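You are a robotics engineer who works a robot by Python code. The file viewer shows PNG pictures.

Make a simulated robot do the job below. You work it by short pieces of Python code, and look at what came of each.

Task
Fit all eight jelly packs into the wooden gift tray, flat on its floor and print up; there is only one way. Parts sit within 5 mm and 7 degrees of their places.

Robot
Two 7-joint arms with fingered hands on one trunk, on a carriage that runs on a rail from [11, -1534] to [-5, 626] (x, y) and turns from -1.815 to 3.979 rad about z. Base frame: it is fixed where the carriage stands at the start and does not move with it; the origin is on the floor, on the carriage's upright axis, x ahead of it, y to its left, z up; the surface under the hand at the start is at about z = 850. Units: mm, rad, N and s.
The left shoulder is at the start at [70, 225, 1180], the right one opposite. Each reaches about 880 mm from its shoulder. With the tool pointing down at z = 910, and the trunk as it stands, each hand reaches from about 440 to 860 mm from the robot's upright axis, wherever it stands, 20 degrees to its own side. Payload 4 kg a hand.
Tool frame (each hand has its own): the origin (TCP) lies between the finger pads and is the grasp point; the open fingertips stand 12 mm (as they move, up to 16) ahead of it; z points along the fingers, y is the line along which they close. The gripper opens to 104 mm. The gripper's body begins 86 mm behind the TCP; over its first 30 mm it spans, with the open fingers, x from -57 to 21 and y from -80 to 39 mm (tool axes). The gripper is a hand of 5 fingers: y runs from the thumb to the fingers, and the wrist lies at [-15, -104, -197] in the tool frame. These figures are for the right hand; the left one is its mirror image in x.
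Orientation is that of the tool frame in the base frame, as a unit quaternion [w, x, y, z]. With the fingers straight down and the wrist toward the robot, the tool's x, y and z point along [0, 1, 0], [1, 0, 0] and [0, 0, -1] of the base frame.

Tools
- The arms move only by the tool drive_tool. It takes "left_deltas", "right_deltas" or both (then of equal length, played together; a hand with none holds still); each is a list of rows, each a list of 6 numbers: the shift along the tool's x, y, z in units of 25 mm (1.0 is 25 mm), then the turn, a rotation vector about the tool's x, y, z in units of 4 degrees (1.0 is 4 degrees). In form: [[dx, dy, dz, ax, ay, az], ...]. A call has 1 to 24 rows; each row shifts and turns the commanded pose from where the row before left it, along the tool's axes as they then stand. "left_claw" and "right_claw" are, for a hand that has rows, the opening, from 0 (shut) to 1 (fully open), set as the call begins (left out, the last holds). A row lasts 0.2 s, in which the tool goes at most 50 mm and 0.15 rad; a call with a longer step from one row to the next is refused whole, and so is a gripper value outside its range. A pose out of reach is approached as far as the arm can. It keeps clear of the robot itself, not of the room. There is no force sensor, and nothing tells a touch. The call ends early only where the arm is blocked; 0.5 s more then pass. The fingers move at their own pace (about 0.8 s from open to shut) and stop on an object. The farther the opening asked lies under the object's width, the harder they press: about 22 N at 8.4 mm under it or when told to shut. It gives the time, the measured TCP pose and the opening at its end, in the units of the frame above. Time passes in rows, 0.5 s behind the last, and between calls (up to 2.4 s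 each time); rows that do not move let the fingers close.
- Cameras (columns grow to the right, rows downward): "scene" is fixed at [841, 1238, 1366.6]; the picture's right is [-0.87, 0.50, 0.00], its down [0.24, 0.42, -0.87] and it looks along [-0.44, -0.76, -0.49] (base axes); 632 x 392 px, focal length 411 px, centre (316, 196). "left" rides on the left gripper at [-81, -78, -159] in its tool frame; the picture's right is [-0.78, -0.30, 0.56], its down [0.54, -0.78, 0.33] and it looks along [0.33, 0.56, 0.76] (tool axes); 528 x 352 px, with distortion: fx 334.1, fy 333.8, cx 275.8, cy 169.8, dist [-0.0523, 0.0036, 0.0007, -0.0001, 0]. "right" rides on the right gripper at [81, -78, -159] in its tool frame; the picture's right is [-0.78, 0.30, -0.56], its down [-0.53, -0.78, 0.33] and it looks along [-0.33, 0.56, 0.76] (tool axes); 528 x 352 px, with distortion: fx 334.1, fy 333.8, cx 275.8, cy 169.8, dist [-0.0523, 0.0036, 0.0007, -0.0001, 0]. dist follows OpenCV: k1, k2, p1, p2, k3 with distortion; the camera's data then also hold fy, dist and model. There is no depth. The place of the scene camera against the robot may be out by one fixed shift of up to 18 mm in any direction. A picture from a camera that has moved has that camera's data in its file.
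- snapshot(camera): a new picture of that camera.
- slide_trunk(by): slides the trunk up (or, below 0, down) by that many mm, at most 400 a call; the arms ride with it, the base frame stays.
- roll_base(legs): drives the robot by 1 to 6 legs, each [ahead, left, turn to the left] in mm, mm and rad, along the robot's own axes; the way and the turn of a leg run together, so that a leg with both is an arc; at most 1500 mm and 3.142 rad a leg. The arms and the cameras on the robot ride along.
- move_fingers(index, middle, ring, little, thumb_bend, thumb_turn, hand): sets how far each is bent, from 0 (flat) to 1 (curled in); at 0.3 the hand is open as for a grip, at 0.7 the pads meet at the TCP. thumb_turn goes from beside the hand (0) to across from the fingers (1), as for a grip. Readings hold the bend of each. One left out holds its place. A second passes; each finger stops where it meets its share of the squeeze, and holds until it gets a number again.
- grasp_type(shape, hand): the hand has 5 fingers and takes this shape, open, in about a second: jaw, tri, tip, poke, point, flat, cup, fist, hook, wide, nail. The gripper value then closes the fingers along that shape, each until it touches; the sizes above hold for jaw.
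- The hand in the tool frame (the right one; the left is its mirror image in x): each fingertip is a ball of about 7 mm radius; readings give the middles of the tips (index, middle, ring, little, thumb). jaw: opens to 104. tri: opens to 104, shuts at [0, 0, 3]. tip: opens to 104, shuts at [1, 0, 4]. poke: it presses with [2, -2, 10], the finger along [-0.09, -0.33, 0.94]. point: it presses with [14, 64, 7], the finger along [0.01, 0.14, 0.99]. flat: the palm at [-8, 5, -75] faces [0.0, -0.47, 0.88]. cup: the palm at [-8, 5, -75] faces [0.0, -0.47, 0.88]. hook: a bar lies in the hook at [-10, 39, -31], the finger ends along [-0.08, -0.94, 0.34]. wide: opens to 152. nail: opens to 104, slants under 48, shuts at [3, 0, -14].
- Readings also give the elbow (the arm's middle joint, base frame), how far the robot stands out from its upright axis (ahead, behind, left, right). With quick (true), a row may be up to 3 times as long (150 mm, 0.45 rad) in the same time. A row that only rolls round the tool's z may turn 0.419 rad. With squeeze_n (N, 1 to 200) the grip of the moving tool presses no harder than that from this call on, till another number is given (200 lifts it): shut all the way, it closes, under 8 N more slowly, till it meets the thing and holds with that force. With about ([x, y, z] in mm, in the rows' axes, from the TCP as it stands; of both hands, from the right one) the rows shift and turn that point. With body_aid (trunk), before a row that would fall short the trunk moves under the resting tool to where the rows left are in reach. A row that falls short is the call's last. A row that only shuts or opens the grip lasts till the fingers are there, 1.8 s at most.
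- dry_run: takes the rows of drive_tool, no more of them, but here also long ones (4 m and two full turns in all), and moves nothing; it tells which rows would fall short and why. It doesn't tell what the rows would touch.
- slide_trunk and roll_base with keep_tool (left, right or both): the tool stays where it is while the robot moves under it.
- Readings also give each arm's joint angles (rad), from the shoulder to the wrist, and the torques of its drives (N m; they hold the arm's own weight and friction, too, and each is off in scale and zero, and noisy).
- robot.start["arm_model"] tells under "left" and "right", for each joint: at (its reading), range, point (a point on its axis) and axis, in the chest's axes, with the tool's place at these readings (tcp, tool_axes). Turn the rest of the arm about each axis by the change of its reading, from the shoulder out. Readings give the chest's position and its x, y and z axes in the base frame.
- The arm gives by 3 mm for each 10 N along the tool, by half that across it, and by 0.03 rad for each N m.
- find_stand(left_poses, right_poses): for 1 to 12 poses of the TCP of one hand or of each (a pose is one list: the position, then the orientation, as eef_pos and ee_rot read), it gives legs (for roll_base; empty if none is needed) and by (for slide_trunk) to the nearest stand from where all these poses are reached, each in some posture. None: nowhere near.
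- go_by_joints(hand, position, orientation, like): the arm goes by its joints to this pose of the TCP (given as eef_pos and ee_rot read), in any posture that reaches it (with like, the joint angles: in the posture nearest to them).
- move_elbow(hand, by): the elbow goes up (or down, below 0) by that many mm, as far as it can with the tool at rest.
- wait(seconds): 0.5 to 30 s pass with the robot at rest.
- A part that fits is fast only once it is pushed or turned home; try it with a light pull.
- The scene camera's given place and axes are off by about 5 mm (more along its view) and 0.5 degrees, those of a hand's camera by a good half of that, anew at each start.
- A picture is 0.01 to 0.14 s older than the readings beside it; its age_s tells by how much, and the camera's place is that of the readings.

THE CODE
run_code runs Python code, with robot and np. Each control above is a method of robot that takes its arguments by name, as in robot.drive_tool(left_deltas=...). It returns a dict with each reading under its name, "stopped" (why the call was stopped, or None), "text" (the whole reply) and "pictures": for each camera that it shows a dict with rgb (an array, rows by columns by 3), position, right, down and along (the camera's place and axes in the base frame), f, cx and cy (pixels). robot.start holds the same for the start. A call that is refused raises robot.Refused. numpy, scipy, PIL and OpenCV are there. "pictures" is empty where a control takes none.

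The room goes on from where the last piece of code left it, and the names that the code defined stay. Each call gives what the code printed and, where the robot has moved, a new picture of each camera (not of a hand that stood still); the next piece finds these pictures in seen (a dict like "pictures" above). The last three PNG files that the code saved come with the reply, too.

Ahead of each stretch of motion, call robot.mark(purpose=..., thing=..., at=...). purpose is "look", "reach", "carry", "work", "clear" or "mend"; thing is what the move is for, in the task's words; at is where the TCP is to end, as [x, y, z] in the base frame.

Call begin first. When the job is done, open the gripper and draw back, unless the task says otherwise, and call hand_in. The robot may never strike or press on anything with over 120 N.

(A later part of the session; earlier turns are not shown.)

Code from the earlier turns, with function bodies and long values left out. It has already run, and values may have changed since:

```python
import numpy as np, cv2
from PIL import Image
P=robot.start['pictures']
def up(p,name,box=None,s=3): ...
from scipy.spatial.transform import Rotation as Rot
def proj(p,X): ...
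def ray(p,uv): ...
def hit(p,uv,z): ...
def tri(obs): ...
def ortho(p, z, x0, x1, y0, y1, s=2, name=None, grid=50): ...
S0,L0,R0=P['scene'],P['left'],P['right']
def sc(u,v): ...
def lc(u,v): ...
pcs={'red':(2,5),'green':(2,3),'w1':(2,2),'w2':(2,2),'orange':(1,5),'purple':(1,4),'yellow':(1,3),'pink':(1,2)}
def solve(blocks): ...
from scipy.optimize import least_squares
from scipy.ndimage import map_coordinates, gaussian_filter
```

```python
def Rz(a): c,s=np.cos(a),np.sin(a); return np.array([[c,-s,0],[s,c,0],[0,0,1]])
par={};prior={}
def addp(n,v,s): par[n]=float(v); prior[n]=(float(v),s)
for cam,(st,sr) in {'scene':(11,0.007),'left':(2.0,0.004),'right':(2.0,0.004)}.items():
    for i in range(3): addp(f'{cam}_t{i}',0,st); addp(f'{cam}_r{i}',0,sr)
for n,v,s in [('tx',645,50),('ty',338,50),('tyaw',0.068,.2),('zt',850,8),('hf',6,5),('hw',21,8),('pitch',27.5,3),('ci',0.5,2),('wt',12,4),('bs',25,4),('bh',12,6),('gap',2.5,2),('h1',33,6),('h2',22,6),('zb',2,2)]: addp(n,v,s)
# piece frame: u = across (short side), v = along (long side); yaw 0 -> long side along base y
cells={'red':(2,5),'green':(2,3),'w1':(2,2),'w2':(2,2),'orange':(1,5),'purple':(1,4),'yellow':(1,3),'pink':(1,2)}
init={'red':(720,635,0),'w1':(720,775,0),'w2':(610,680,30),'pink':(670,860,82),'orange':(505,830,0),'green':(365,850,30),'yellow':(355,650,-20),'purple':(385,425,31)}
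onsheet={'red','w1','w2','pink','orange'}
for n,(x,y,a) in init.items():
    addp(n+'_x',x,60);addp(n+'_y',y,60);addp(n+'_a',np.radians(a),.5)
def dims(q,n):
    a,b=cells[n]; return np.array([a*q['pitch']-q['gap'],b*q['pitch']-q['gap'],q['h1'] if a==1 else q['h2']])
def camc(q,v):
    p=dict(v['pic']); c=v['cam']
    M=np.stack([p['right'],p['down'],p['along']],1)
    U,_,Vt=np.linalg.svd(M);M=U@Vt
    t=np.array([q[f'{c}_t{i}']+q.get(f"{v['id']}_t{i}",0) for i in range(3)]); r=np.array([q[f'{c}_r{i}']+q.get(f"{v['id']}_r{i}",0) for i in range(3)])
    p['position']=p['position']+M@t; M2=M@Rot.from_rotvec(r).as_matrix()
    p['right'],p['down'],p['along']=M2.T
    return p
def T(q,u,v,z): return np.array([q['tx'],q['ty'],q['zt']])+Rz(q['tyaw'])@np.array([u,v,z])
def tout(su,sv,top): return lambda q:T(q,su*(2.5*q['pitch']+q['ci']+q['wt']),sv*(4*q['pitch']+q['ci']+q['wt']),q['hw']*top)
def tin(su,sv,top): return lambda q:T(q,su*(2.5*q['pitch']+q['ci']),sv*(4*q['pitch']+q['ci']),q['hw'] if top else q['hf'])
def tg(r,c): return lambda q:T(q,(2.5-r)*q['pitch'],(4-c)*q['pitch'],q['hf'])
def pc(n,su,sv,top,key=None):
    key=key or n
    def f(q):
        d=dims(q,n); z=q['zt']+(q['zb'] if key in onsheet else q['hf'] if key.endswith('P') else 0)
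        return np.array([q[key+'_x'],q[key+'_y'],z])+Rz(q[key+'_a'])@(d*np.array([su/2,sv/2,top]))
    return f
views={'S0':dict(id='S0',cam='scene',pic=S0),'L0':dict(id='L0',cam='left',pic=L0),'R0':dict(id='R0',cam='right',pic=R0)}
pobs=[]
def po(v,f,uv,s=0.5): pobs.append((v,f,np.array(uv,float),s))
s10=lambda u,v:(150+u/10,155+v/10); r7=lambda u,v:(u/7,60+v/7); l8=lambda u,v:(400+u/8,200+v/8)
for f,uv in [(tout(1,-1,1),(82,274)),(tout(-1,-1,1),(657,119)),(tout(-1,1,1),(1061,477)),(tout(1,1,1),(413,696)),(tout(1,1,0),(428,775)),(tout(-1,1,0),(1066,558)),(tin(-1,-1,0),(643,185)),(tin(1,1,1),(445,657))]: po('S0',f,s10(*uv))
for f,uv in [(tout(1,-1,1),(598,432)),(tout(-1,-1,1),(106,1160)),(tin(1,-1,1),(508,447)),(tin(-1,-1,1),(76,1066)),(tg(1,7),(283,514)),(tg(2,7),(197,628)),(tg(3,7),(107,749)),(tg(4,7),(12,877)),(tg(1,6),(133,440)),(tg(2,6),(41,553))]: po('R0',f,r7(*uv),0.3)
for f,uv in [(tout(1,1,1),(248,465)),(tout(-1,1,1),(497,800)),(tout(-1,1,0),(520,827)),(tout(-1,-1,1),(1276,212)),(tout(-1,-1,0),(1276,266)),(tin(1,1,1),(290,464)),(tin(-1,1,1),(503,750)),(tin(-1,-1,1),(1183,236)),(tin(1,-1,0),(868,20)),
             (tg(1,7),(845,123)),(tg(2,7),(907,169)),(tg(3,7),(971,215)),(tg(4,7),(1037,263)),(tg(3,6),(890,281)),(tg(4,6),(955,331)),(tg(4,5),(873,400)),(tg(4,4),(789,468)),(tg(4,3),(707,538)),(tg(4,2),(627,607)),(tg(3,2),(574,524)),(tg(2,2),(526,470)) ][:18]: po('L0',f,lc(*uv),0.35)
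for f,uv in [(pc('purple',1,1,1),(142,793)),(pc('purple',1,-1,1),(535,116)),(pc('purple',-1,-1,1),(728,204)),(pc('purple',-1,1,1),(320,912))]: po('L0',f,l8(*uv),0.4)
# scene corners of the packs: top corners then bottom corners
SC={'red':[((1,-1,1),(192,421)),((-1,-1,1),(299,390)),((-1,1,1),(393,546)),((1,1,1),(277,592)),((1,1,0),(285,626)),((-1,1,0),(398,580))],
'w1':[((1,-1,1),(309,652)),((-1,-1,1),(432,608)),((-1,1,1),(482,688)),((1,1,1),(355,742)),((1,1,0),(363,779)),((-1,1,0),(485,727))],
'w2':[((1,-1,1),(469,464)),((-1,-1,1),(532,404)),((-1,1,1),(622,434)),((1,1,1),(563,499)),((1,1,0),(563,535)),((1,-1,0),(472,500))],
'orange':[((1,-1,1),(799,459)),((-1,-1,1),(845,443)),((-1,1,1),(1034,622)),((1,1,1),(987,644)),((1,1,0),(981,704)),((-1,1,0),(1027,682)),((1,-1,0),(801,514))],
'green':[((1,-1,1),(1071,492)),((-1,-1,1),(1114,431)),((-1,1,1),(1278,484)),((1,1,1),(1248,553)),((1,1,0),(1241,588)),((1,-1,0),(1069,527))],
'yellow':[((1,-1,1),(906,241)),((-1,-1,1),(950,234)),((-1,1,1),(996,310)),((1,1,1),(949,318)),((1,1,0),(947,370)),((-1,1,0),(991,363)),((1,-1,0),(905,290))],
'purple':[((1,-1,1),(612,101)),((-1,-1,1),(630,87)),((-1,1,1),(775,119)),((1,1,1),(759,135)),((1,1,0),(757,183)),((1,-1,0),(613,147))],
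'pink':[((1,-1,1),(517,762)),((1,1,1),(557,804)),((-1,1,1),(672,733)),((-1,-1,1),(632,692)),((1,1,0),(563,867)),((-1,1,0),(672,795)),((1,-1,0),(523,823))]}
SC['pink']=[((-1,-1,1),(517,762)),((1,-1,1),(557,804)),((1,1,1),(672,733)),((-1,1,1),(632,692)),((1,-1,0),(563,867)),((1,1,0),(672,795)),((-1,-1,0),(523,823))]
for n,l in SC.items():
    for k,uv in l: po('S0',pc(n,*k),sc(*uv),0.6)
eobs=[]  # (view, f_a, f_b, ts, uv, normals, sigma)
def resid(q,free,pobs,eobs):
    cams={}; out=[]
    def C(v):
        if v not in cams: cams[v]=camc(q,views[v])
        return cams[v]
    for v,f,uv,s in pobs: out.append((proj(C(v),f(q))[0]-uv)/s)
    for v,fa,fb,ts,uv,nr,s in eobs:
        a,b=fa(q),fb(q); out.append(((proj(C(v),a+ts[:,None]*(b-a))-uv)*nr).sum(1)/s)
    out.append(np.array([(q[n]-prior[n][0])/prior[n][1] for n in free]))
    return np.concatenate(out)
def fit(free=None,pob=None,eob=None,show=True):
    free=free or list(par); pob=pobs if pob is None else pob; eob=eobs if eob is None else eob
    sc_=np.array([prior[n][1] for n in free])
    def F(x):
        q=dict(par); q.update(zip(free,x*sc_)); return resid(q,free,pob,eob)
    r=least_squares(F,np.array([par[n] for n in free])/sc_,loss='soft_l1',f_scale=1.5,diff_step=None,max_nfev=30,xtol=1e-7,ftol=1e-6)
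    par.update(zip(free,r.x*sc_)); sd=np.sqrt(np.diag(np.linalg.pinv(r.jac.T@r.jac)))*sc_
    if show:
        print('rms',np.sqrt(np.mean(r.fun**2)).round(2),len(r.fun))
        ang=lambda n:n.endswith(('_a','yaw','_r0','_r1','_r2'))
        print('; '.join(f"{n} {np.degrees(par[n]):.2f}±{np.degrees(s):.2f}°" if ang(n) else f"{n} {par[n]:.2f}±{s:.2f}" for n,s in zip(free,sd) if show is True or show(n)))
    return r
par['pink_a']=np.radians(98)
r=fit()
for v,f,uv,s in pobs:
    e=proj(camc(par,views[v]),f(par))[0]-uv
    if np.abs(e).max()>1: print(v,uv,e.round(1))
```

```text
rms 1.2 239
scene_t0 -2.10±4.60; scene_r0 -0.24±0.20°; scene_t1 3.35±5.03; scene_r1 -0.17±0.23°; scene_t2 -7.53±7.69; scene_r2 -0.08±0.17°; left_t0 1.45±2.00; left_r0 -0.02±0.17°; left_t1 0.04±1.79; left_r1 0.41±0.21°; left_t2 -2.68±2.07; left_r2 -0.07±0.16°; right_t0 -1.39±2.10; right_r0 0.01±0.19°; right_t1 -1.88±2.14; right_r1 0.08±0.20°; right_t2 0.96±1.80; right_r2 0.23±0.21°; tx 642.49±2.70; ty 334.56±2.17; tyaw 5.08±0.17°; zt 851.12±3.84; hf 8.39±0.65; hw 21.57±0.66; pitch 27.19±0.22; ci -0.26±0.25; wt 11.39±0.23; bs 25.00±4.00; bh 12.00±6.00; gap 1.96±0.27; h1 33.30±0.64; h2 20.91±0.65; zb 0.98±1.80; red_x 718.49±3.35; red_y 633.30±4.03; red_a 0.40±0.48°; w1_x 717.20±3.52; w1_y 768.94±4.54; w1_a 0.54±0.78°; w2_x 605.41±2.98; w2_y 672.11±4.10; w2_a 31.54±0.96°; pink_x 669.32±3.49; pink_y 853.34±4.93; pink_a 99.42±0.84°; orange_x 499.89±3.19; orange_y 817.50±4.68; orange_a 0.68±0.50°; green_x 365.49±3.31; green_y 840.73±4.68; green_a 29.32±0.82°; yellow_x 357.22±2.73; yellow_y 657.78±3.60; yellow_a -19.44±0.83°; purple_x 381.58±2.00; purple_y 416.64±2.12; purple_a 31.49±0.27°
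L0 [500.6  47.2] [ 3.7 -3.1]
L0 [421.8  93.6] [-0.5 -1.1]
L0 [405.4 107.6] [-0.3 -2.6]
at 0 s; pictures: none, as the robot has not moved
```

```python
addp('ins',1.6,1); addp('bev',0,1)
def blk(r,c,su,sv,top): return lambda q:T(q,(2-r)*q['pitch']+su*q['bs']/2,(3.5-c)*q['pitch']+sv*q['bs']/2,q['hf']+top*q['bh'])
def pin(n,su,sv,key=None):
    f0=pc(n,0,0,1,key); key=key or n
    def f(q):
        d=dims(q,n); return f0(q)+Rz(q[key+'_a'])@np.array([su*(d[0]/2-q['ins']),sv*(d[1]/2-q['ins']),0])
    return f
def tray_boxes(q):
    a=2.5*q['pitch']+q['ci'];b=4*q['pitch']+q['ci'];w=q['wt'];R=Rz(q['tyaw']);B=[]
    for u,v,hu,hv in [(a+w/2,0,w/2,b+w),(-a-w/2,0,w/2,b+w),(0,b+w/2,a,w/2),(0,-b-w/2,a,w/2)]:
        B.append((T(q,u,v,q['hw']/2),R,np.array([hu,hv,q['hw']/2])))
    for r,c in [(2,4),(1,5)]: B.append((blk(r,c,0,0,.5)(q),R,np.array([q['bs'],q['bs'],q['bh']])/2))
    return B
def piece_box(q,key):
    n=key.rstrip('P'); return (pc(n,0,0,.5,key)(q),Rz(q[key+'_a']),dims(q,n)/2)
def occluded(o,X,boxes,sh=0.5):
    occ=np.zeros(len(X),bool)
    for c,R,h in boxes:
        o_=(o-c)@R; d=(X-o)@R; h=h-sh
        with np.errstate(all='ignore'): t1=(-h-o_)/d; t2=(h-o_)/d
        tn=np.minimum(t1,t2).max(1); tf=np.maximum(t1,t2).min(1)
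        occ|=(tn<tf)&(tn<0.999)&(tf>0)
    return occ
def meas(v,fa,fb,kind,boxes,search=2.0,step=4,t0=0.06,sig=0.35,thr=None,mask=None,col=None):
    V=views[v]; C=camc(par,V); a,b=fa(par),fb(par)
    if min((a-C['position'])@C['along'],(b-C['position'])@C['along'])<30: return None
    L=np.linalg.norm(np.diff(proj(C,[a,b]),axis=0)); N=int(min(L/step,40))
    if N<2: return None
    ts=np.linspace(t0,1-t0,N); X=a+ts[:,None]*(b-a); uv=proj(C,X); tn=proj(C,X+(b-a)*1e-3)-uv; tn/=np.linalg.norm(tn,axis=1,keepdims=True); nr=np.stack([-tn[:,1],tn[:,0]],1)
    H,W=V['pic']['rgb'].shape[:2]
    dd=X-C['position']
    ok=(uv[:,0]>5)&(uv[:,0]<W-5)&(uv[:,1]>5)&(uv[:,1]<H-5)&~occluded(C['position'],X,boxes)&((dd@C['along'])/np.linalg.norm(dd,axis=1)>0.6)
    mask=V.get('mask') if mask is None else mask
    if mask is not None: ok&=~mask[np.clip(uv[:,1].astype(int),0,H-1),np.clip(uv[:,0].astype(int),0,W-1)]
    if ok.sum()<2: return None
    ts,uv,tn,nr=ts[ok],uv[ok],tn[ok],nr[ok]
    if 'f' not in V: V['f']=V['pic']['rgb'].astype(float)
    off=np.arange(-search-3,search+3.01,0.2); al=np.linspace(-step/2,step/2,5)
    pts=uv[:,None,None,:]+off[None,:,None,None]*nr[:,None,None,:]+al[None,None,:,None]*tn[:,None,None,:]-0.5
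    pr=np.stack([map_coordinates(V['f'][...,c],[pts[...,1],pts[...,0]],order=1,mode='nearest').mean(2) for c in range(3)],-1)
    if kind=='step': g=np.linalg.norm(gaussian_filter(pr,(0,3,0),order=(0,1,0)),axis=2)/0.2; th=thr or 6
    elif kind=='chroma':
        ch=pr/(pr.sum(2,keepdims=True)+15)*pr.sum(2).mean(); g=np.linalg.norm(gaussian_filter(ch,(0,3,0),order=(0,1,0)),axis=2)/0.2; th=thr or 4
    elif kind=='dark': g=gaussian_filter(pr[...,2],(0,4),order=(0,2))/0.04; th=thr or 1.5
    else: g=-gaussian_filter(pr.mean(2),(0,3.5),order=(0,2))/0.04; th=thr or 5
    g=np.where(np.abs(off)<=search+.01,g,-1e9); i=g.argmax(1); k=np.arange(len(i))
    good=(g[k,i]>th)&(np.abs(off[i])<search-0.1)
    if good.sum()<2: return None
    y0,y1,y2=g[k,i-1],g[k,i],g[k,i+1]; o=off[i]+0.2*np.clip(0.5*(y0-y2)/(y0-2*y1+y2-1e-9),-1,1)
    if good.sum()>=4:
        from scipy.stats import theilslopes
        sl=theilslopes(o[good],ts[good])[0]; e=o-sl*ts; e-=np.median(e[good]); good&=np.abs(e)<0.6
    if good.sum()<2: return None
    return (v,fa,fb,ts[good],(uv+o[:,None]*nr)[good],nr[good],sig*max(1,np.sqrt(good.sum()/5)))
SQ=[(1,1),(1,-1),(-1,-1),(-1,1)]
def box_edges(corner,C,sil_only=True):
    # silhouette edges of a box given corner(su,sv,top)
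    o=C['position']; c=corner(0,0,.5)(par); E=[]
    def vis(su,sv,t):
        f=corner(su,sv,t)(par); return (f-c)@(o-f)>0
    top=vis(0,0,1)
    for i in range(4):
        a,b=SQ[i],SQ[(i+1)%4]; m=((a[0]+b[0])//2,(a[1]+b[1])//2); s=vis(*m,.5)
        if s!=top: E.append((corner(*a,1),corner(*b,1),'top'))
        if s: E.append((corner(*a,0),corner(*b,0),'bot'))
        if vis(a[0],0,.5)!=vis(0,a[1],.5): E.append((corner(*a,0),corner(*a,1),'ver'))
    return E
def tray_meas(v,keys=(),search=2.0,extra=(),grid=True):
    C=camc(par,views[v]); B=tray_boxes(par)+[piece_box(par,k) for k in keys]+list(extra); out=[]
    for fa,fb,_ in box_edges(tout,C): out.append(meas(v,fa,fb,'step',B,search))
    o=C['position']; cen=T(par,0,0,par['hf'])
    for i in range(4):
        a,b=SQ[i],SQ[(i+1)%4]; m=((a[0]+b[0])//2,(a[1]+b[1])//2); f=tin(*m,0)(par)
        seen_in=(cen-f)@(o-f)>0
        out.append(meas(v,tin(*a,not seen_in),tin(*b,not seen_in),'step',B,search,thr=12))
    if grid:
        for r in range(1,5): out.append(meas(v,tg(r,0),tg(r,8),'dark',B,search,sig=0.25))
        for c in range(1,8): out.append(meas(v,tg(0,c),tg(5,c),'dark',B,search,sig=0.25))
    for r,c in [(2,4),(1,5)]:
        for fa,fb,_ in box_edges(lambda su,sv,t:blk(r,c,su,sv,t),C): out.append(meas(v,fa,fb,'step',B,search,t0=0.2,step=3,sig=0.5,thr=12))
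    return [e for e in out if e]
def piece_meas(v,key,keys=(),search=2.0,extra=(),lines=True,sil=True):
    n=key.rstrip('P');C=camc(par,views[v]); B=tray_boxes(par)+[piece_box(par,k) for k in set(keys)|{key}]+list(extra); out=[]
    if sil:
        for fa,fb,k in box_edges(lambda su,sv,t:pc(n,su,sv,t,key),C): out.append(meas(v,fa,fb,'step',B,search,t0=0.12,step=3,sig=0.4))
    if lines:
        for i in range(4): out.append(meas(v,pin(n,*SQ[i],key),pin(n,*SQ[(i+1)%4],key),'bright',B,search,t0=0.1,step=5,sig=0.3))
    return [e for e in out if e]
def overlay(v,name,box=None,s=3,keys=(),eob=None,tray=True,segs=()):
    V=views[v];C=camc(par,V); rgb=V['pic']['rgb']; box=box or (0,0,rgb.shape[1],rgb.shape[0])
    im=np.array(Image.fromarray(rgb).crop(box).resize(((box[2]-box[0])*s,(box[3]-box[1])*s),Image.BICUBIC))
    def ln(a,b,col):
        X=np.linspace(a,b,12); d=X-C['position']
        if ((d@C['along'])/np.linalg.norm(d,axis=1)).min()<0.55: return
        cv2.polylines(im,[(((proj(C,X)-box[:2])*s-.5)*16).astype(np.int32)],False,col,1,cv2.LINE_AA,4)
    def bx(c,col):
        for i in range(4):
            a,b=SQ[i],SQ[(i+1)%4]
            ln(c(*a,1)(par),c(*b,1)(par),col);ln(c(*a,0)(par),c(*b,0)(par),col);ln(c(*a,0)(par),c(*a,1)(par),col)
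    if tray:
        bx(tout,(0,255,255));bx(tin,(0,255,255))
        for r,c in [(2,4),(1,5)]: bx(lambda su,sv,t:blk(r,c,su,sv,t),(0,255,255))
    for k in keys: bx(lambda su,sv,t:pc(k.rstrip('P'),su,sv,t,k),(0,255,0))
    for a,b,col in segs: ln(a,b,col)
    for e in (eobs if eob is None else eob):
        if e[0]==v:
            for u in e[4]: cv2.circle(im,tuple((((u-box[:2])*s-.5)*16).astype(int)),24,(255,0,0),-1,cv2.LINE_AA,4)
    Image.fromarray(im).save(name)
pobs=[o for o in pobs if np.abs(proj(camc(par,views[o[0]]),o[1](par))[0]-o[2]).max()<1]
pobs=[(v,f,uv,s*2) for v,f,uv,s in pobs]
for it in range(3):
    eobs=tray_meas('S0',grid=False)+tray_meas('L0')+tray_meas('R0')+piece_meas('L0','purple')
    for n in cells: eobs+=piece_meas('S0',n,cells,lines=False,search=1.6)
    fit(show=it==2)
overlay('L0','a.png',(300,0,528,180),5);overlay('S0','b.png',(140,150,480,392),4,keys=cells);overlay('R0','c.png',(0,60,120,240),5)
```

```text
rms 0.43 1467
scene_t0 -3.21±4.13; scene_r0 -0.26±0.12°; scene_t1 2.05±4.14; scene_r1 -0.04±0.20°; scene_t2 -8.99±7.47; scene_r2 -0.30±0.11°; left_t0 1.83±2.05; left_r0 -0.06±0.13°; left_t1 0.03±1.78; left_r1 0.21±0.12°; left_t2 -2.39±1.85; left_r2 0.08±0.14°; right_t0 -1.42±2.07; right_r0 0.06±0.19°; right_t1 -2.07±2.15; right_r1 -0.17±0.21°; right_t2 0.72±1.72; right_r2 0.33±0.21°; tx 641.99±2.66; ty 336.72±2.02; tyaw 4.85±0.17°; zt 851.17±3.72; hf 9.67±0.35; hw 22.49±0.43; pitch 27.07±0.21; ci 0.20±0.12; wt 11.49±0.18; bs 25.02±0.33; bh 13.80±0.39; gap 1.74±0.16; h1 35.03±0.44; h2 21.72±0.37; zb 2.51±1.30; red_x 718.86±3.28; red_y 635.96±3.51; red_a 0.27±0.34°; w1_x 717.23±3.44; w1_y 772.15±4.18; w1_a 0.80±0.59°; w2_x 606.25±2.81; w2_y 675.43±3.63; w2_a 31.93±0.85°; pink_x 669.35±3.36; pink_y 855.82±4.65; pink_a 99.93±0.78°; orange_x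 499.57±2.80; orange_y 819.44±4.38; orange_a 0.34±0.35°; green_x 364.23±2.71; green_y 841.72±4.43; green_a 28.99±0.62°; yellow_x 356.48±2.29; yellow_y 658.74±3.31; yellow_a -19.76±0.51°; purple_x 381.49±1.87; purple_y 418.05±2.06; purple_a 31.31±0.23°; ins 1.83±0.11; bev 0.00±1.00
at 0 s; pictures: a.png, b.png, c.png
```

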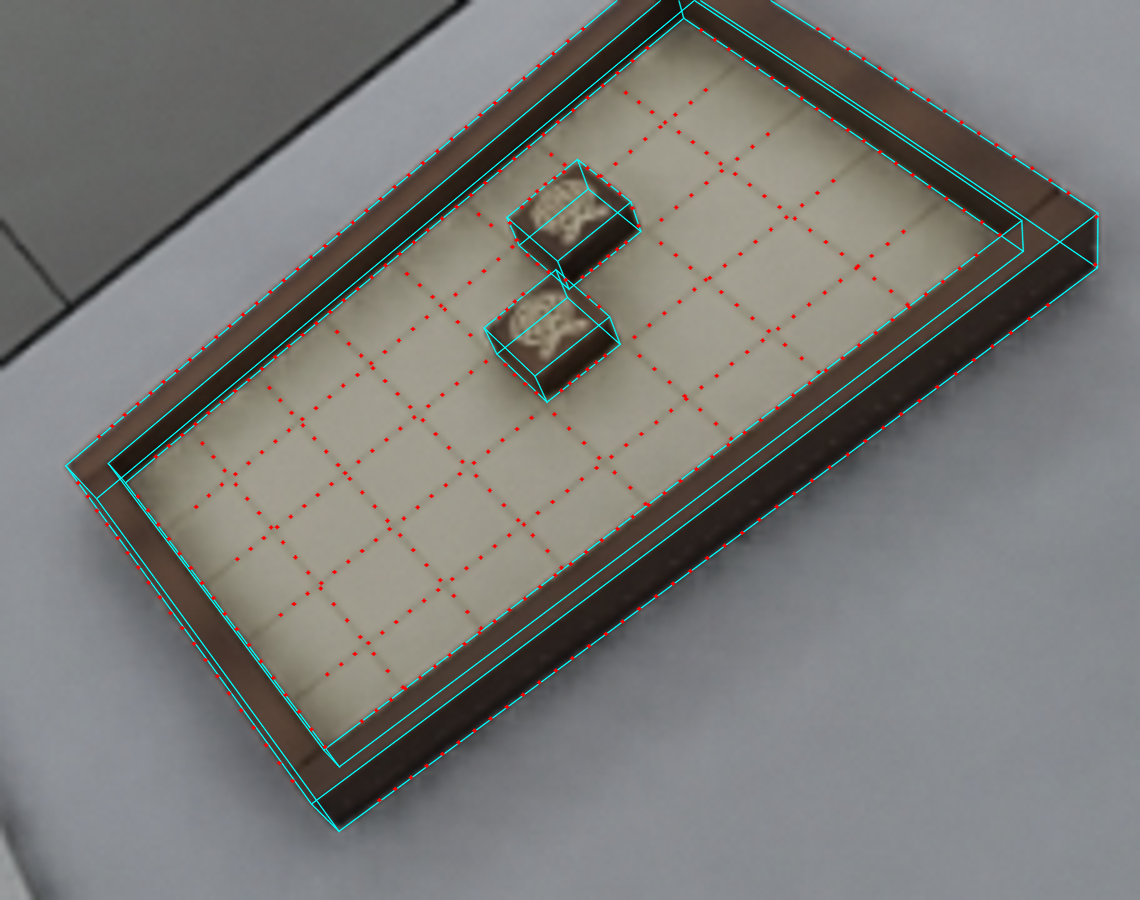

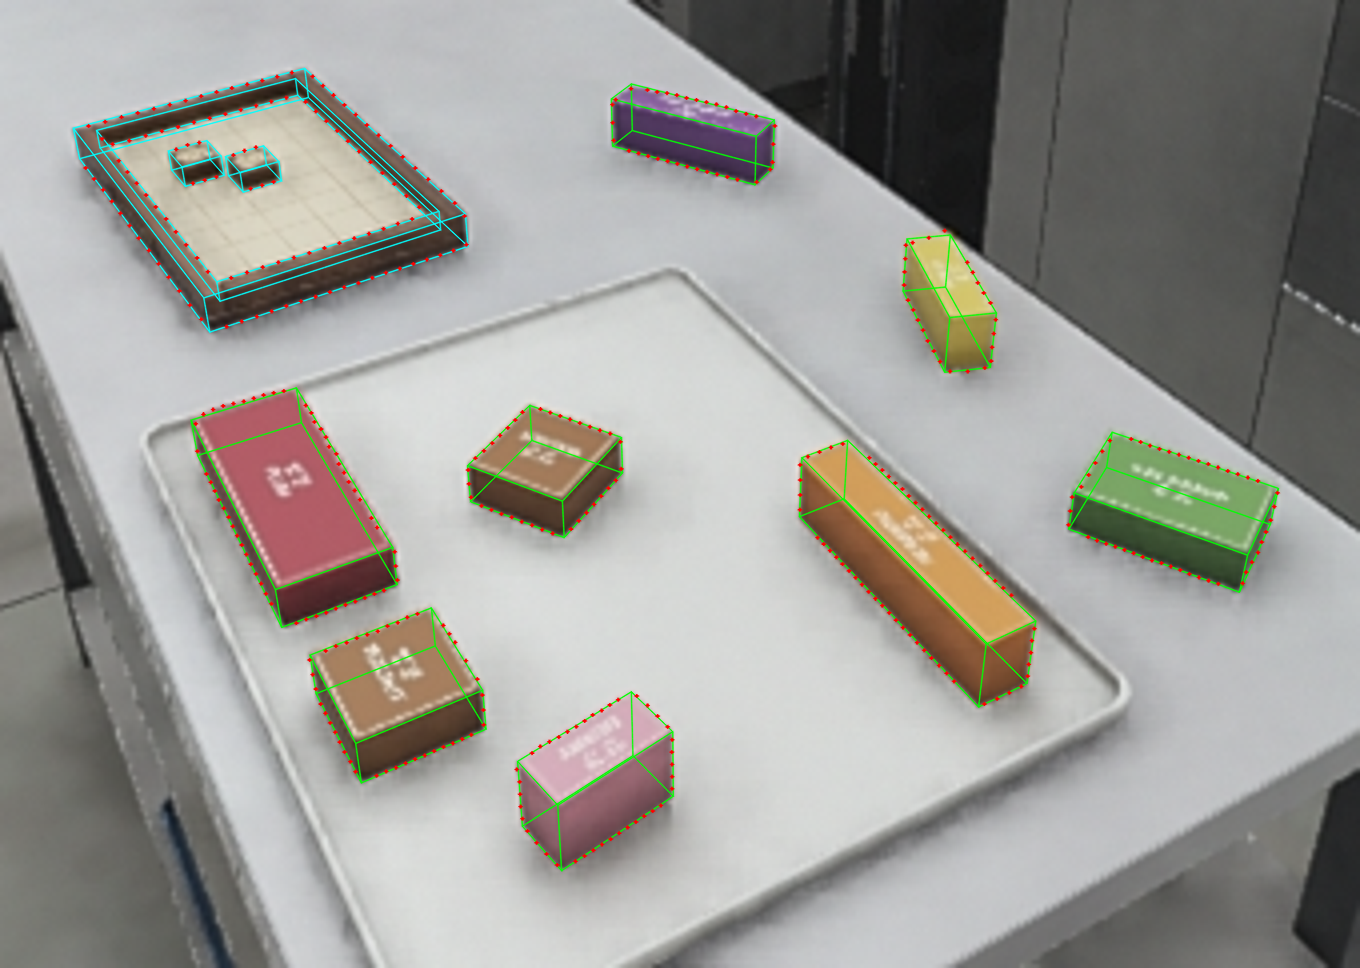

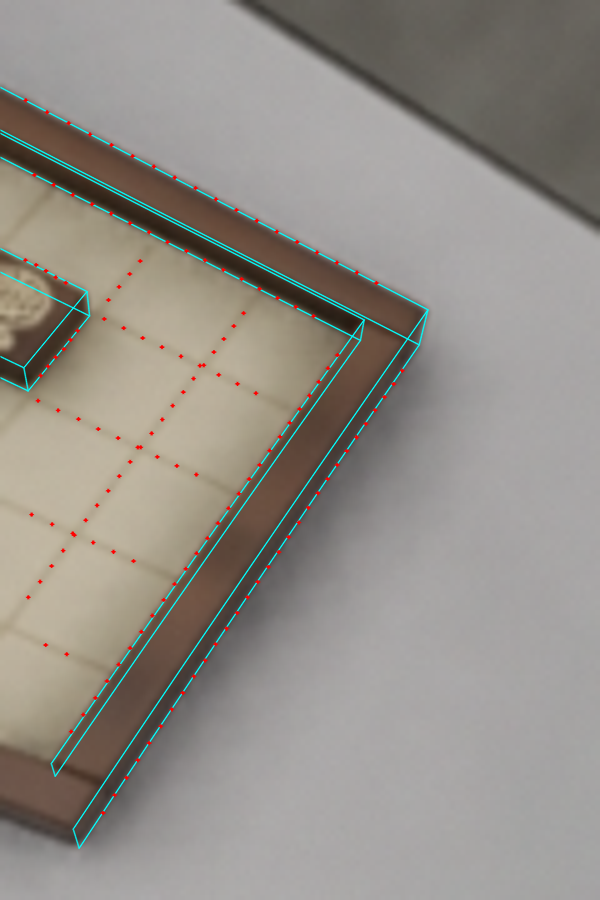

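```python
AM=robot.start['arm_model']
def fk(j,h='left'):
    m=AM[h]; R=np.eye(3);t=np.zeros(3);pts=[]
    for k in range(7):
        p=np.array(m['point'][k]); pts.append(R@p+t)
        Rk=Rot.from_rotvec(np.array(m['axis'][k])*(j[k]-m['at'][k])).as_matrix()
        t=t+R@(p-Rk@p); R=R@Rk
    return R@np.array(m['tcp'])+t,R@np.array(m['tool_axes']).T,pts
D=np.array([[0,1,0],[1,0,0],[0,0,-1.]])
def Rt(psi): return Rz(np.radians(psi))@D
def quat(R): q=Rot.from_matrix(R).as_quat(); return [q[3],q[0],q[1],q[2]]
def Rq(q): return Rot.from_quat([q[1],q[2],q[3],q[0]]).as_matrix()
RG=np.array(AM['left']['range'])
def ik(p,R,stand,j0=None,w=1.0):
    y,hd,z=stand; Rb=Rz(hd); pl=Rb.T@(np.array(p)-[0,y,z]); Rl=Rb.T@R
    mid=RG.mean(1);half=(RG[:,1]-RG[:,0])/2
    j0=np.array(AM['left']['at']) if j0 is None else j0
    def F(j):
        a,b,_=fk(j); return np.r_[(a-pl),Rot.from_matrix(b@Rl.T).as_rotvec()*200,w*((j-mid)/half)**4]
    r=least_squares(F,np.clip(j0,RG[:,0]+.01,RG[:,1]-.01),bounds=(RG[:,0],RG[:,1]),max_nfev=60)
    return r.x,np.linalg.norm(r.fun[:6]),np.minimum(r.x-RG[:,0],RG[:,1]-r.x).min()
slot={'green':(1,1.5,0),'red':(4,2.5,0),'w1':(2,7,0),'w2':(4,7,-90),'pink':(1.5,4,0),'purple':(2.5,2,0),'yellow':(3.5,5.5,-90),'orange':(.5,5.5,0)}
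pickpsi={'green':29,'red':0,'w1':1,'w2':-58,'pink':100,'purple':31,'yellow':-20,'orange':0}
poses={}
for n in slot:
    h=dims(par,n)[2]
    poses[n+' pick']=(pc(n,0,0,1)(par)+[0,0,4],pickpsi[n])
    poses[n+' put']=(tg(*slot[n][:2])(par)+[0,0,h+4],4.85+slot[n][2])
poses['pink pick2']=(poses['pink pick'][0],-80);poses['pink pick3']=(poses['pink pick'][0],10)
for st in [(330,0,1180),(400,0,1180),(380,-0.2,1180),(380,-0.2,1250)]:
    print(st)
    for k,(p,psi) in poses.items():
        j,e,m=ik(p,Rt(psi),st)
        if e>1 or m<0.35: print('  ',k,round(e,1),round(m,2),j.round(2))
print(robot.find_stand(left_poses=[list(p)+quat(Rt(a)) for k,(p,a) in poses.items() if k in ('green pick','red pick','w1 pick','w2 pick','pink pick','purple pick','yellow pick','w1 put','w2 put','orange put','yellow put')])['text'])
```

```text
(330, 0, 1180)
   green pick 0.0 0.31 [-0.48  0.72  0.7   2.2   0.66 -1.42  0.47]
   pink pick 0.0 0.35 [ 1.26  0.58 -1.05  0.63  0.5  -1.66  1.7 ]
   purple pick 0.0 0.17 [ 1.73  0.32 -2.07  2.35  1.03 -1.7   2.62]
   yellow pick 0.0 0.07 [-0.49  0.84  0.47  2.44  1.   -1.31  0.06]
   pink pick2 43.8 0.09 [ 1.37  0.63 -0.73  0.12  1.43 -1.57 -1.95]
(400, 0, 1180)
   green pick 0.0 0.14 [-0.53  0.81  0.53  2.37  0.55 -1.45  0.75]
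   w1 put 0.0 0.2 [ 1.36 -0.2  -1.54  0.88  0.75 -1.27  1.29]
   pink pick 0.0 0.25 [ 1.3   0.58 -1.26  0.81  0.69 -1.76  1.9 ]
   purple pick 0.0 0.32 [ 1.75  0.09 -2.03  2.18  1.16 -1.68  2.68]
   yellow pick 9.3 0.0 [-0.32  1.17  0.06  2.51  0.84 -1.15  0.52]
   orange put 0.0 0.27 [ 1.35 -0.14 -1.42  0.84  0.7  -1.25  1.15]
   pink pick2 19.3 0.09 [ 1.38  0.55 -0.85  0.12  1.55 -1.6  -1.87]
(380, -0.2, 1180)
   green pick 0.0 0.14 [-0.58  0.41  0.96  2.37  0.6  -1.52  0.35]
   pink pick 0.0 0.15 [ 1.02  0.9  -0.83  1.06  0.52 -1.86  1.84]
   purple pick 0.0 0.14 [ 1.75  0.33 -2.09  2.37  1.14 -1.74  2.82]
   yellow pick 20.3 0.0 [-0.64  0.58  0.72  2.51  1.02 -1.41 -0.01]
   pink pick2 8.4 0.09 [ 1.31  0.82 -0.65  0.12  1.43 -1.69 -1.93]
(380, -0.2, 1250)
   green pick 0.0 0.25 [-0.5   0.21  0.89  2.26  0.45 -1.37  0.17]
   pink pick 0.0 0.26 [ 0.75  0.48  0.1   0.96 -0.38 -1.75  1.46]
   purple pick 0.0 0.21 [-0.19 -0.18 -0.56  2.27 -0.89 -1.8   0.84]
   yellow pick 0.0 0.03 [-0.61  0.26  0.58  2.48  0.74 -1.36 -0.26]
   pink pick2 16.9 0.09 [ 1.17  0.8  -0.48  0.12  1.35 -1.58 -2.  ]
legs: [[-2.8, 382.2, 0.0], [0.0, 0.0, -0.524]]
by: 100.0
at 0 s; pictures: scene
```

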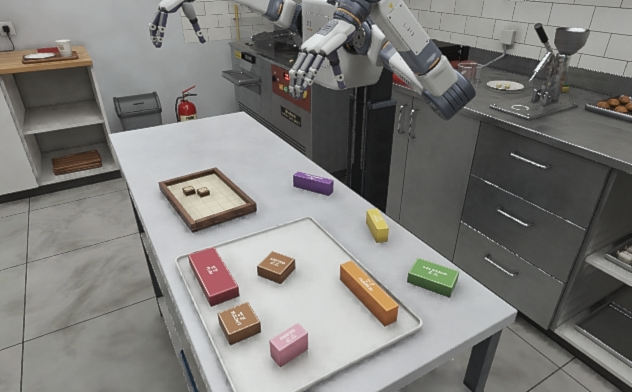

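```python
robot.mark(purpose='reach',thing='green tea jelly pack',at=[364,842,876])
r1=robot.grasp_type(shape='tri',hand='left')
print(r1['text'])
st=robot.roll_base(legs=[[-2.4,330,0]])
print(st['text'])
```

```text
clock: 0.9
left_eef_pos: [402.5, 479.1, 1129.8]
left_ee_rot: [0.0, 0.708, 0.707, -0.001]
left_finger_gap: 101.9
left_shape: tri
left_bend: [0.31, 0.3, 0.92, 0.92, 0.3, 0.97]
left_fingertips: [[-7.4, 58.2, 2.7], [8.1, 58.5, 4.2], [25.6, -7.5, -49.5], [36.3, -8.4, -55.5], [0.0, -58.9, 2.2]]
left_joint angles: [0.042, 1.271, 0.735, 2.033, 1.395, -1.775, 0.257]
left_joint torques: [5.74, 14.49, 4.64, 1.05, -0.08, 0.95, 0.09]
left_elbow: [88.2, 552.9, 1091.4]
right_eef_pos: [583.8, 51.0, 1183.2]
right_ee_rot: [-0.001, 0.707, 0.707, 0.0]
right_finger_gap: 103.8
right_shape: jaw
right_bend: [0.3, 0.3, 0.3, 0.3, 0.3, 0.97]
right_fingertips: [[5.9, 58.0, 2.7], [-11.4, 58.9, 4.2], [-28.1, 59.4, 0.3], [-42.2, 57.1, -19.7], [0.4, -58.7, 1.2]]
right_joint angles: [1.986, 0.169, -1.513, 1.431, -1.798, 1.557, -1.883]
right_joint torques: [17.92, 1.96, 6.35, -1.17, -1.04, -0.2, 0.05]
right_elbow: [381.2, -265.9, 1317.7]
trunk travel left (down, up): [-675.0, 265.0]
robot x, y, heading: [-0.9, 1.0, 0.0]
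stands out: [659.0, 228.0, 847.0, 1755.0]
chest position: [0.5, 0.1, 1179.8]
chest axes: [[1.0, 0.0, 0.0], [0.0, 1.0, 0.0], [0.0, 0.0, 1.0]]
clock: 3.2
left_eef_pos: [400.1, 805.1, 1131.4]
left_ee_rot: [0.0, 0.708, 0.706, 0.0]
left_finger_gap: 101.9
left_shape: tri
left_bend: [0.31, 0.3, 0.95, 0.96, 0.3, 0.97]
left_fingertips: [[-7.4, 58.2, 2.7], [8.1, 58.5, 4.2], [24.9, -7.3, -55.1], [37.4, -7.7, -61.0], [0.0, -60.2, 1.8]]
left_joint angles: [0.042, 1.271, 0.735, 2.033, 1.396, -1.775, 0.257]
left_joint torques: [5.58, 14.73, 4.52, 1.13, -0.21, 0.92, 0.14]
left_elbow: [86.2, 880.5, 1094.0]
right_eef_pos: [580.3, 376.7, 1183.4]
right_ee_rot: [-0.001, 0.708, 0.707, 0.0]
right_finger_gap: 103.8
right_shape: jaw
right_bend: [0.3, 0.3, 0.3, 0.3, 0.3, 0.97]
right_fingertips: [[5.9, 58.0, 2.7], [-11.4, 58.9, 4.2], [-28.1, 59.4, 0.3], [-42.2, 57.1, -19.7], [0.4, -58.7, 1.2]]
right_joint angles: [1.986, 0.171, -1.513, 1.431, -1.798, 1.557, -1.883]
right_joint torques: [17.61, 1.59, 6.49, -0.89, -1.07, -0.35, 0.09]
right_elbow: [376.5, 66.1, 1316.4]
trunk travel left (down, up): [-675.0, 265.0]
robot x, y, heading: [-1.3, 331.0, -0.001]
stands out: [659.0, 228.0, 619.0, 2084.0]
chest position: [-3.0, 326.8, 1180.6]
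chest axes: [[1.0, -0.0004, 0.0003], [0.0004, 1.0, 0.0017], [-0.0003, -0.0017, 1.0]]
at 3 s; pictures: scene, right, left
```

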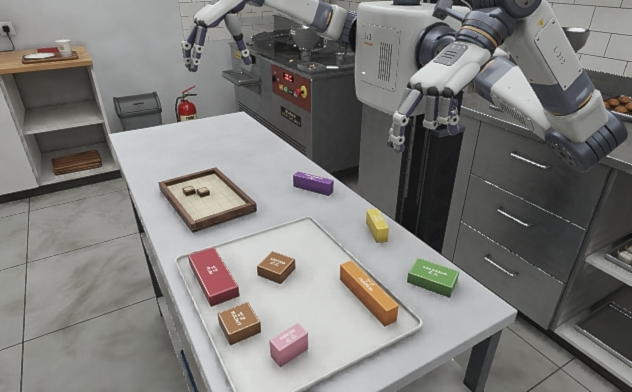

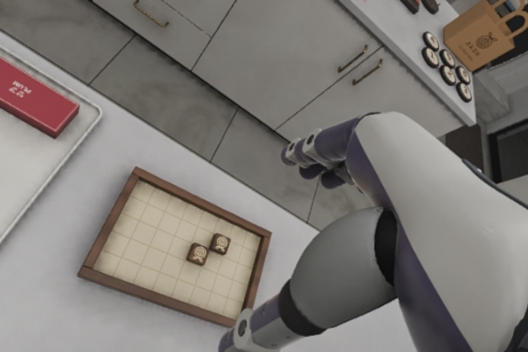

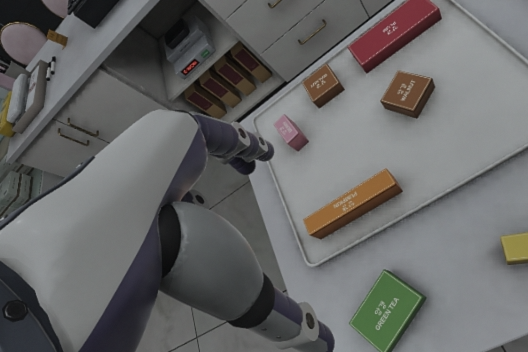

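```python
def addview(name,cam,pic,rd=None,st_=0.5,sr=0.0015):
    views[name]=dict(id=name,cam=cam,pic=pic,rd=rd)
    if cam!='scene':
        for i in range(3): addp(f'{name}_t{i}',0,st_); addp(f'{name}_r{i}',0,sr)
for v in ('L0','R0'):
    for i in range(3): addp(f'{v}_t{i}',0,1.5); addp(f'{v}_r{i}',0,0.002)
addview('L1','left',seen['left'],st); addview('R1','right',seen['right'],st)
m=np.zeros((352,528),np.uint8); cv2.fillPoly(m,[np.array([(212,352),(235,305),(275,282),(305,235),(350,205),(275,165),(290,135),(360,108),(420,112),(528,195),(528,352)])],1)
views['R1']['mask']=m>0
mL=np.zeros((352,528),np.uint8); cv2.fillPoly(mL,[np.array([(0,215),(110,135),(160,105),(230,117),(278,143),(275,165),(250,180),(210,200),(250,235),(280,285),(315,305),(340,352),(0,352)])],1)
views['L1']['mask']=mL>0
E={}
for it,se in enumerate([4,3,2,2]):
    E['S0']=tray_meas('S0',grid=False)+sum([piece_meas('S0',n,cells,lines=False,search=1.6) for n in cells],[])
    E['L0']=tray_meas('L0')+piece_meas('L0','purple'); E['R0']=tray_meas('R0')
    E['R1']=tray_meas('R1',search=se,grid=it>0)+piece_meas('R1','red',cells,search=se,lines=it>1)
    E['L1']=sum([piece_meas('L1',n,cells,search=se,lines=it>1) for n in cells if n!='purple'],[])
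    eobs=sum(E.values(),[]); fit(show=it==3)
overlay('L1','a.png',(240,0,528,352),3,keys=cells);overlay('R1','c.png',(0,40,300,352),4,keys=['red'])
```

```text
rms 0.58 2592
scene_t0 -5.52±2.73; scene_r0 -0.26±0.08°; scene_t1 2.59±2.40; scene_r1 0.04±0.14°; scene_t2 -7.60±3.34; scene_r2 -0.19±0.09°; left_t0 1.24±1.71; left_r0 -0.06±0.12°; left_t1 -0.35±1.67; left_r1 0.13±0.11°; left_t2 -1.76±1.73; left_r2 0.16±0.13°; right_t0 -1.57±1.85; right_r0 0.21±0.16°; right_t1 -1.12±1.76; right_r1 -0.26±0.15°; right_t2 0.44±1.58; right_r2 0.54±0.15°; tx 642.61±2.02; ty 337.46±1.99; tyaw 4.73±0.15°; zt 851.37±2.28; hf 10.07±0.31; hw 22.82±0.37; pitch 27.03±0.10; ci 0.18±0.09; wt 11.55±0.13; bs 25.19±0.23; bh 13.61±0.34; gap 1.83±0.11; h1 35.03±0.29; h2 22.42±0.21; zb 3.16±0.33; red_x 720.00±2.12; red_y 636.71±1.92; red_a 0.31±0.22°; w1_x 718.81±2.19; w1_y 771.72±2.05; w1_a 0.12±0.41°; w2_x 607.81±1.91; w2_y 676.18±1.85; w2_a 31.75±0.42°; pink_x 670.93±2.16; pink_y 855.51±2.15; pink_a 99.71±0.43°; orange_x 502.47±1.87; orange_y 820.04±1.98; orange_a 0.23±0.23°; green_x 367.22±1.86; green_y 841.72±2.02; green_a 28.88±0.28°; yellow_x 358.22±1.74; yellow_y 659.02±1.78; yellow_a -19.67±0.42°; purple_x 382.56±1.74; purple_y 418.97±1.80; purple_a 31.22±0.22°; ins 1.68±0.06; bev 0.00±1.00; L0_t0 -0.01±1.05; L0_r0 0.02±0.09°; L0_t1 -0.13±1.05; L0_r1 0.02±0.09°; L0_t2 -0.09±0.90; L0_r2 0.02±0.09°; R0_t0 -0.27±1.19; R0_r0 -0.06±0.10°; R0_t1 0.01±1.16; R0_r1 0.02±0.10°; R0_t2 1.10±1.12; R0_r2 0.03±0.10°; L1_t0 0.07±0.49; L1_r0 -0.02±0.07°; L1_t1 -0.01±0.48; L1_r1 0.00±0.08°; L1_t2 -0.09±0.48; L1_r2 0.01±0.07°; R1_t0 -0.06±0.49; R1_r0 0.06±0.09°; R1_t1 -0.07±0.49; R1_r1 -0.05±0.08°; R1_t2 -0.08±0.49; R1_r2 0.03±0.08°
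at 3 s; pictures: a.png, c.png
```

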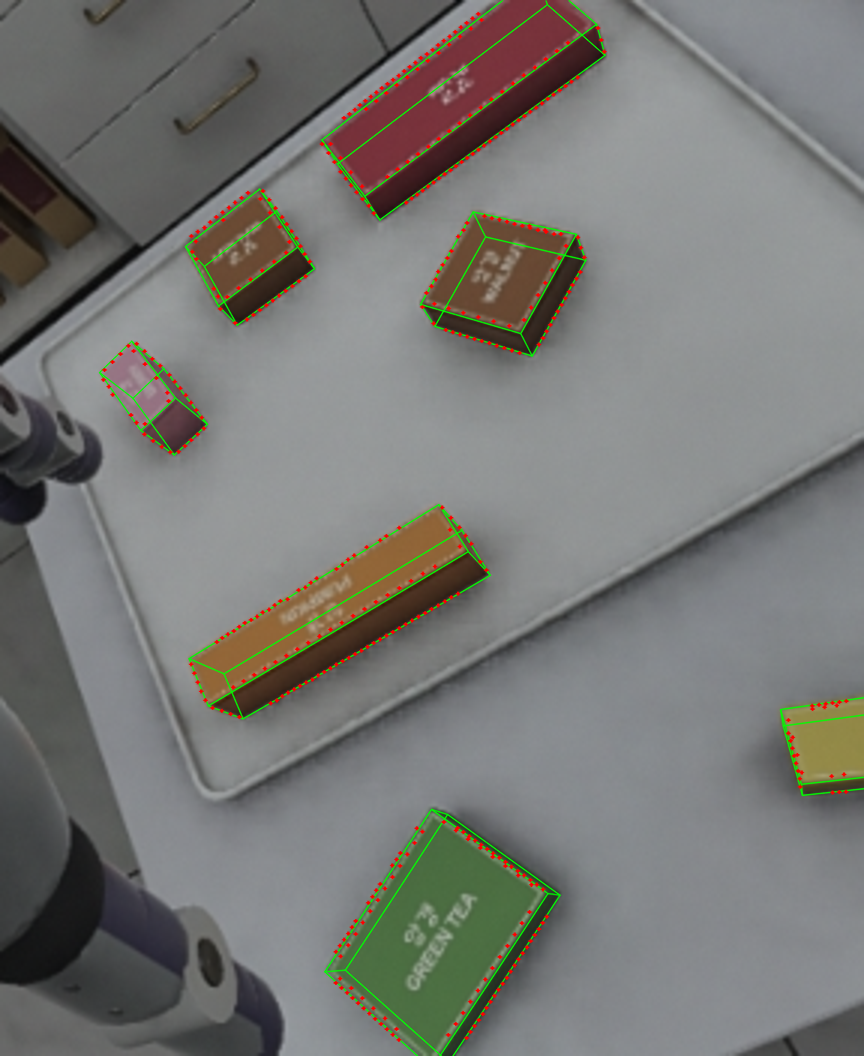

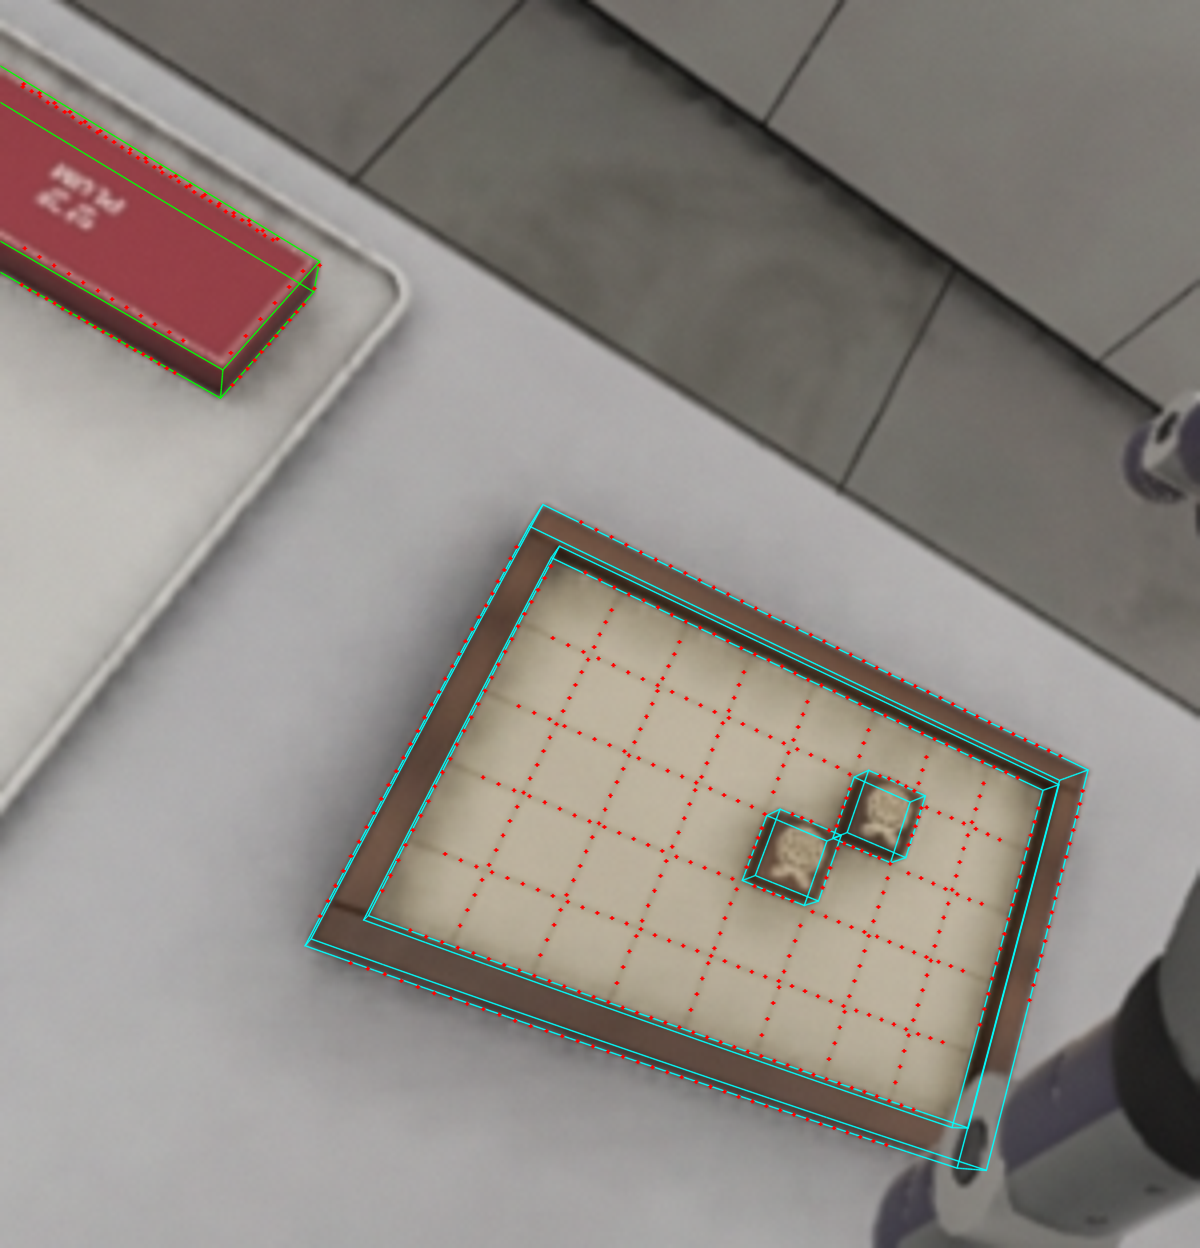

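```python
from scipy.spatial.transform import Slerp
from scipy.interpolate import PchipInterpolator
def pose(s,h='left'): return np.array(s[h+'_eef_pos'],float),Rq(s[h+'_ee_rot'])
def to_rows(ps,Rs):
    return [list(np.r_[Rs[i].T@(ps[i+1]-ps[i])/25,np.degrees(Rot.from_matrix(Rs[i].T@Rs[i+1]).as_rotvec())/4]) for i in range(len(ps)-1)]
def plan(p0,R0_,wps,R1,vmax=42,wmax=0.135,end=10,start=14,N=None,rot=(0.0,1.0),rnd=35):
    """polyline with rounded corners; turn spread over the share rot of the way; eased speed"""
    Pw=[np.array(p0,float)]+[np.array(w,float) for w in wps]; pts=[Pw[0]]
    for i in range(1,len(Pw)-1):
        a,b,c=Pw[i-1:i+2]; ra=min(rnd,np.linalg.norm(b-a)/2); rc=min(rnd,np.linalg.norm(c-b)/2)
        A=b+(a-b)/np.linalg.norm(a-b)*ra; C=b+(c-b)/np.linalg.norm(c-b)*rc
        pts+=[(1-t)**2*A+2*t*(1-t)*b+t*t*C for t in np.linspace(0,1,12)]
    pts.append(Pw[-1]); pts=np.array(pts); s=np.r_[0,np.cumsum(np.linalg.norm(np.diff(pts,axis=0),axis=1)+1e-6)]; L=s[-1]
    rv=Rot.from_matrix(R0_.T@R1).as_rotvec(); ang=np.linalg.norm(rv)
    ss=np.linspace(0,L,600); fr=np.clip((ss/L-rot[0])/(rot[1]-rot[0]),0,1)
    v=np.minimum(vmax,np.minimum(np.sqrt(start**2*.5+2*start*ss),np.sqrt(end**2*.5+2*end*(L-ss))))
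    dt=np.maximum(np.diff(ss)/v[1:],np.diff(fr)*ang/wmax); t=np.r_[0,np.cumsum(dt)]
    n=N or max(1,int(np.ceil(t[-1]))); si=np.interp(np.linspace(0,t[-1],n+1),t,ss)
    ps=np.stack([np.interp(si,s,pts[:,k]) for k in range(3)],1)
    Rs=[R0_@Rot.from_rotvec(rv*f).as_matrix() for f in np.interp(si,ss,fr)]
    return to_rows(ps,Rs)
def yaw_of(R): return np.degrees(np.arctan2(R[1,1]-R[0,0],R[0,1]+R[1,0]))
def brief(s):
    p,R=pose(s); print('t',s['clock'],'stop',s['stopped'],'pos',p,'yaw %.2f'%yaw_of(R),'tilt',np.degrees(R[:2,2]).round(2),'gap',s['left_finger_gap'],'\n tips',s['left_fingertips'],'\n j',s['left_joint angles'],'elbow',s['left_elbow'],'tq',s['left_joint torques'],'chest',s['chest position'])
g=pc('green',0,0,1)(par); tgt=g+[0,0,45]
pl,Rl=pose(st); pr,Rr=pose(st,'right')
rr=plan(pr,Rr,[[580,20,1110]],Rt(75))
rl=plan(pl,Rl,[tgt+[0,0,60],tgt],Rt(np.degrees(par['green_a'])),N=len(rr),rot=(0,.9))
print(len(rr),tgt)
d=robot.dry_run(left_deltas=rl,right_deltas=rr);print(d['text'])
```

```text
12 [367.21947408 841.72081382 918.78851429]
right hand would fall short: row 7, 8, 9, 10, 11, 12 (row 7: joint 7 at its end (1 is at the shoulder); short by 18.0 mm and 0.07 rad; another posture of the arm reaches the last pose; with body_aid the robot looks for a place from which the rows are in reach)
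left fingertips at the last pose, as now bent (base frame): [[422.0, 864.0, 915.0], [414.0, 879.0, 914.0], [349.0, 862.0, 973.0], [342.0, 872.0, 979.0], [315.0, 814.0, 916.0]]
right fingertips at the last pose, as now bent (base frame): [[590.0, 80.0, 1107.0], [606.0, 76.0, 1107.0], [623.0, 72.0, 1111.0], [637.0, 66.0, 1130.0], [565.0, -35.0, 1109.0]]
at 3 s; pictures: scene
```

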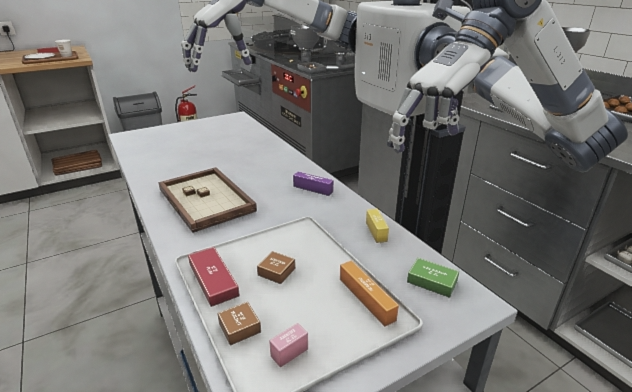

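```python
CR=dict(R0); 
def vcam(p,R,h='right'):
    base=views['R1' if h=='right' else 'L1']; p0,R0_=pose(base['rd'],h); c=camc(par,base); M=R@R0_.T
    c['position']=p+M@(c['position']-p0)
    for k in ('right','down','along'): c[k]=M@c[k]
    return c
for p,psi in [([540,30,1130],20),([540,30,1130],35),([540,30,1100],50),([500,0,1080],40),([560,40,1080],30)]:
    rr=plan(pr,Rr,[p],Rt(psi)); d=robot.dry_run(right_deltas=rr)
    print(p,psi,len(rr),d['text'].split('\n')[0][:150]); print(proj(vcam(np.array(p,float),Rt(psi)),[tout(*k,1)(par) for k in SQ]).round().tolist())
```

```text
[540, 30, 1130] 20 11 every row is in reach
[[44.0, -45.0], [166.0, 82.0], [74.0, 143.0], [-82.0, -11.0]]
[540, 30, 1130] 35 11 right hand would fall short: row 10, 11 (row 10: joint 7 at its end (1 is at the shoulder); short by 9.0 mm and 0.017 rad; another posture of the arm 
[[133.0, -26.0], [211.0, 99.0], [114.0, 133.0], [23.0, -20.0]]
[540, 30, 1100] 50 11 right hand would fall short: row 8, 9, 10, 11 (row 8: joint 7 at its end (1 is at the shoulder); short by 12.0 mm and 0.035 rad; another posture of th
[[211.0, -9.0], [258.0, 115.0], [159.0, 124.0], [114.0, -26.0]]
[500, 0, 1080] 40 12 right hand would fall short: row 10, 11, 12 (row 10: joint 7 at its end (1 is at the shoulder); short by 18.0 mm and 0.035 rad; another posture of the
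[[184.0, -53.0], [252.0, 71.0], [159.0, 89.0], [83.0, -62.0]]
[560, 40, 1080] 30 11 every row is in reach
[[102.0, -56.0], [202.0, 84.0], [95.0, 130.0], [-30.0, -46.0]]
at 3 s; pictures: scene
```

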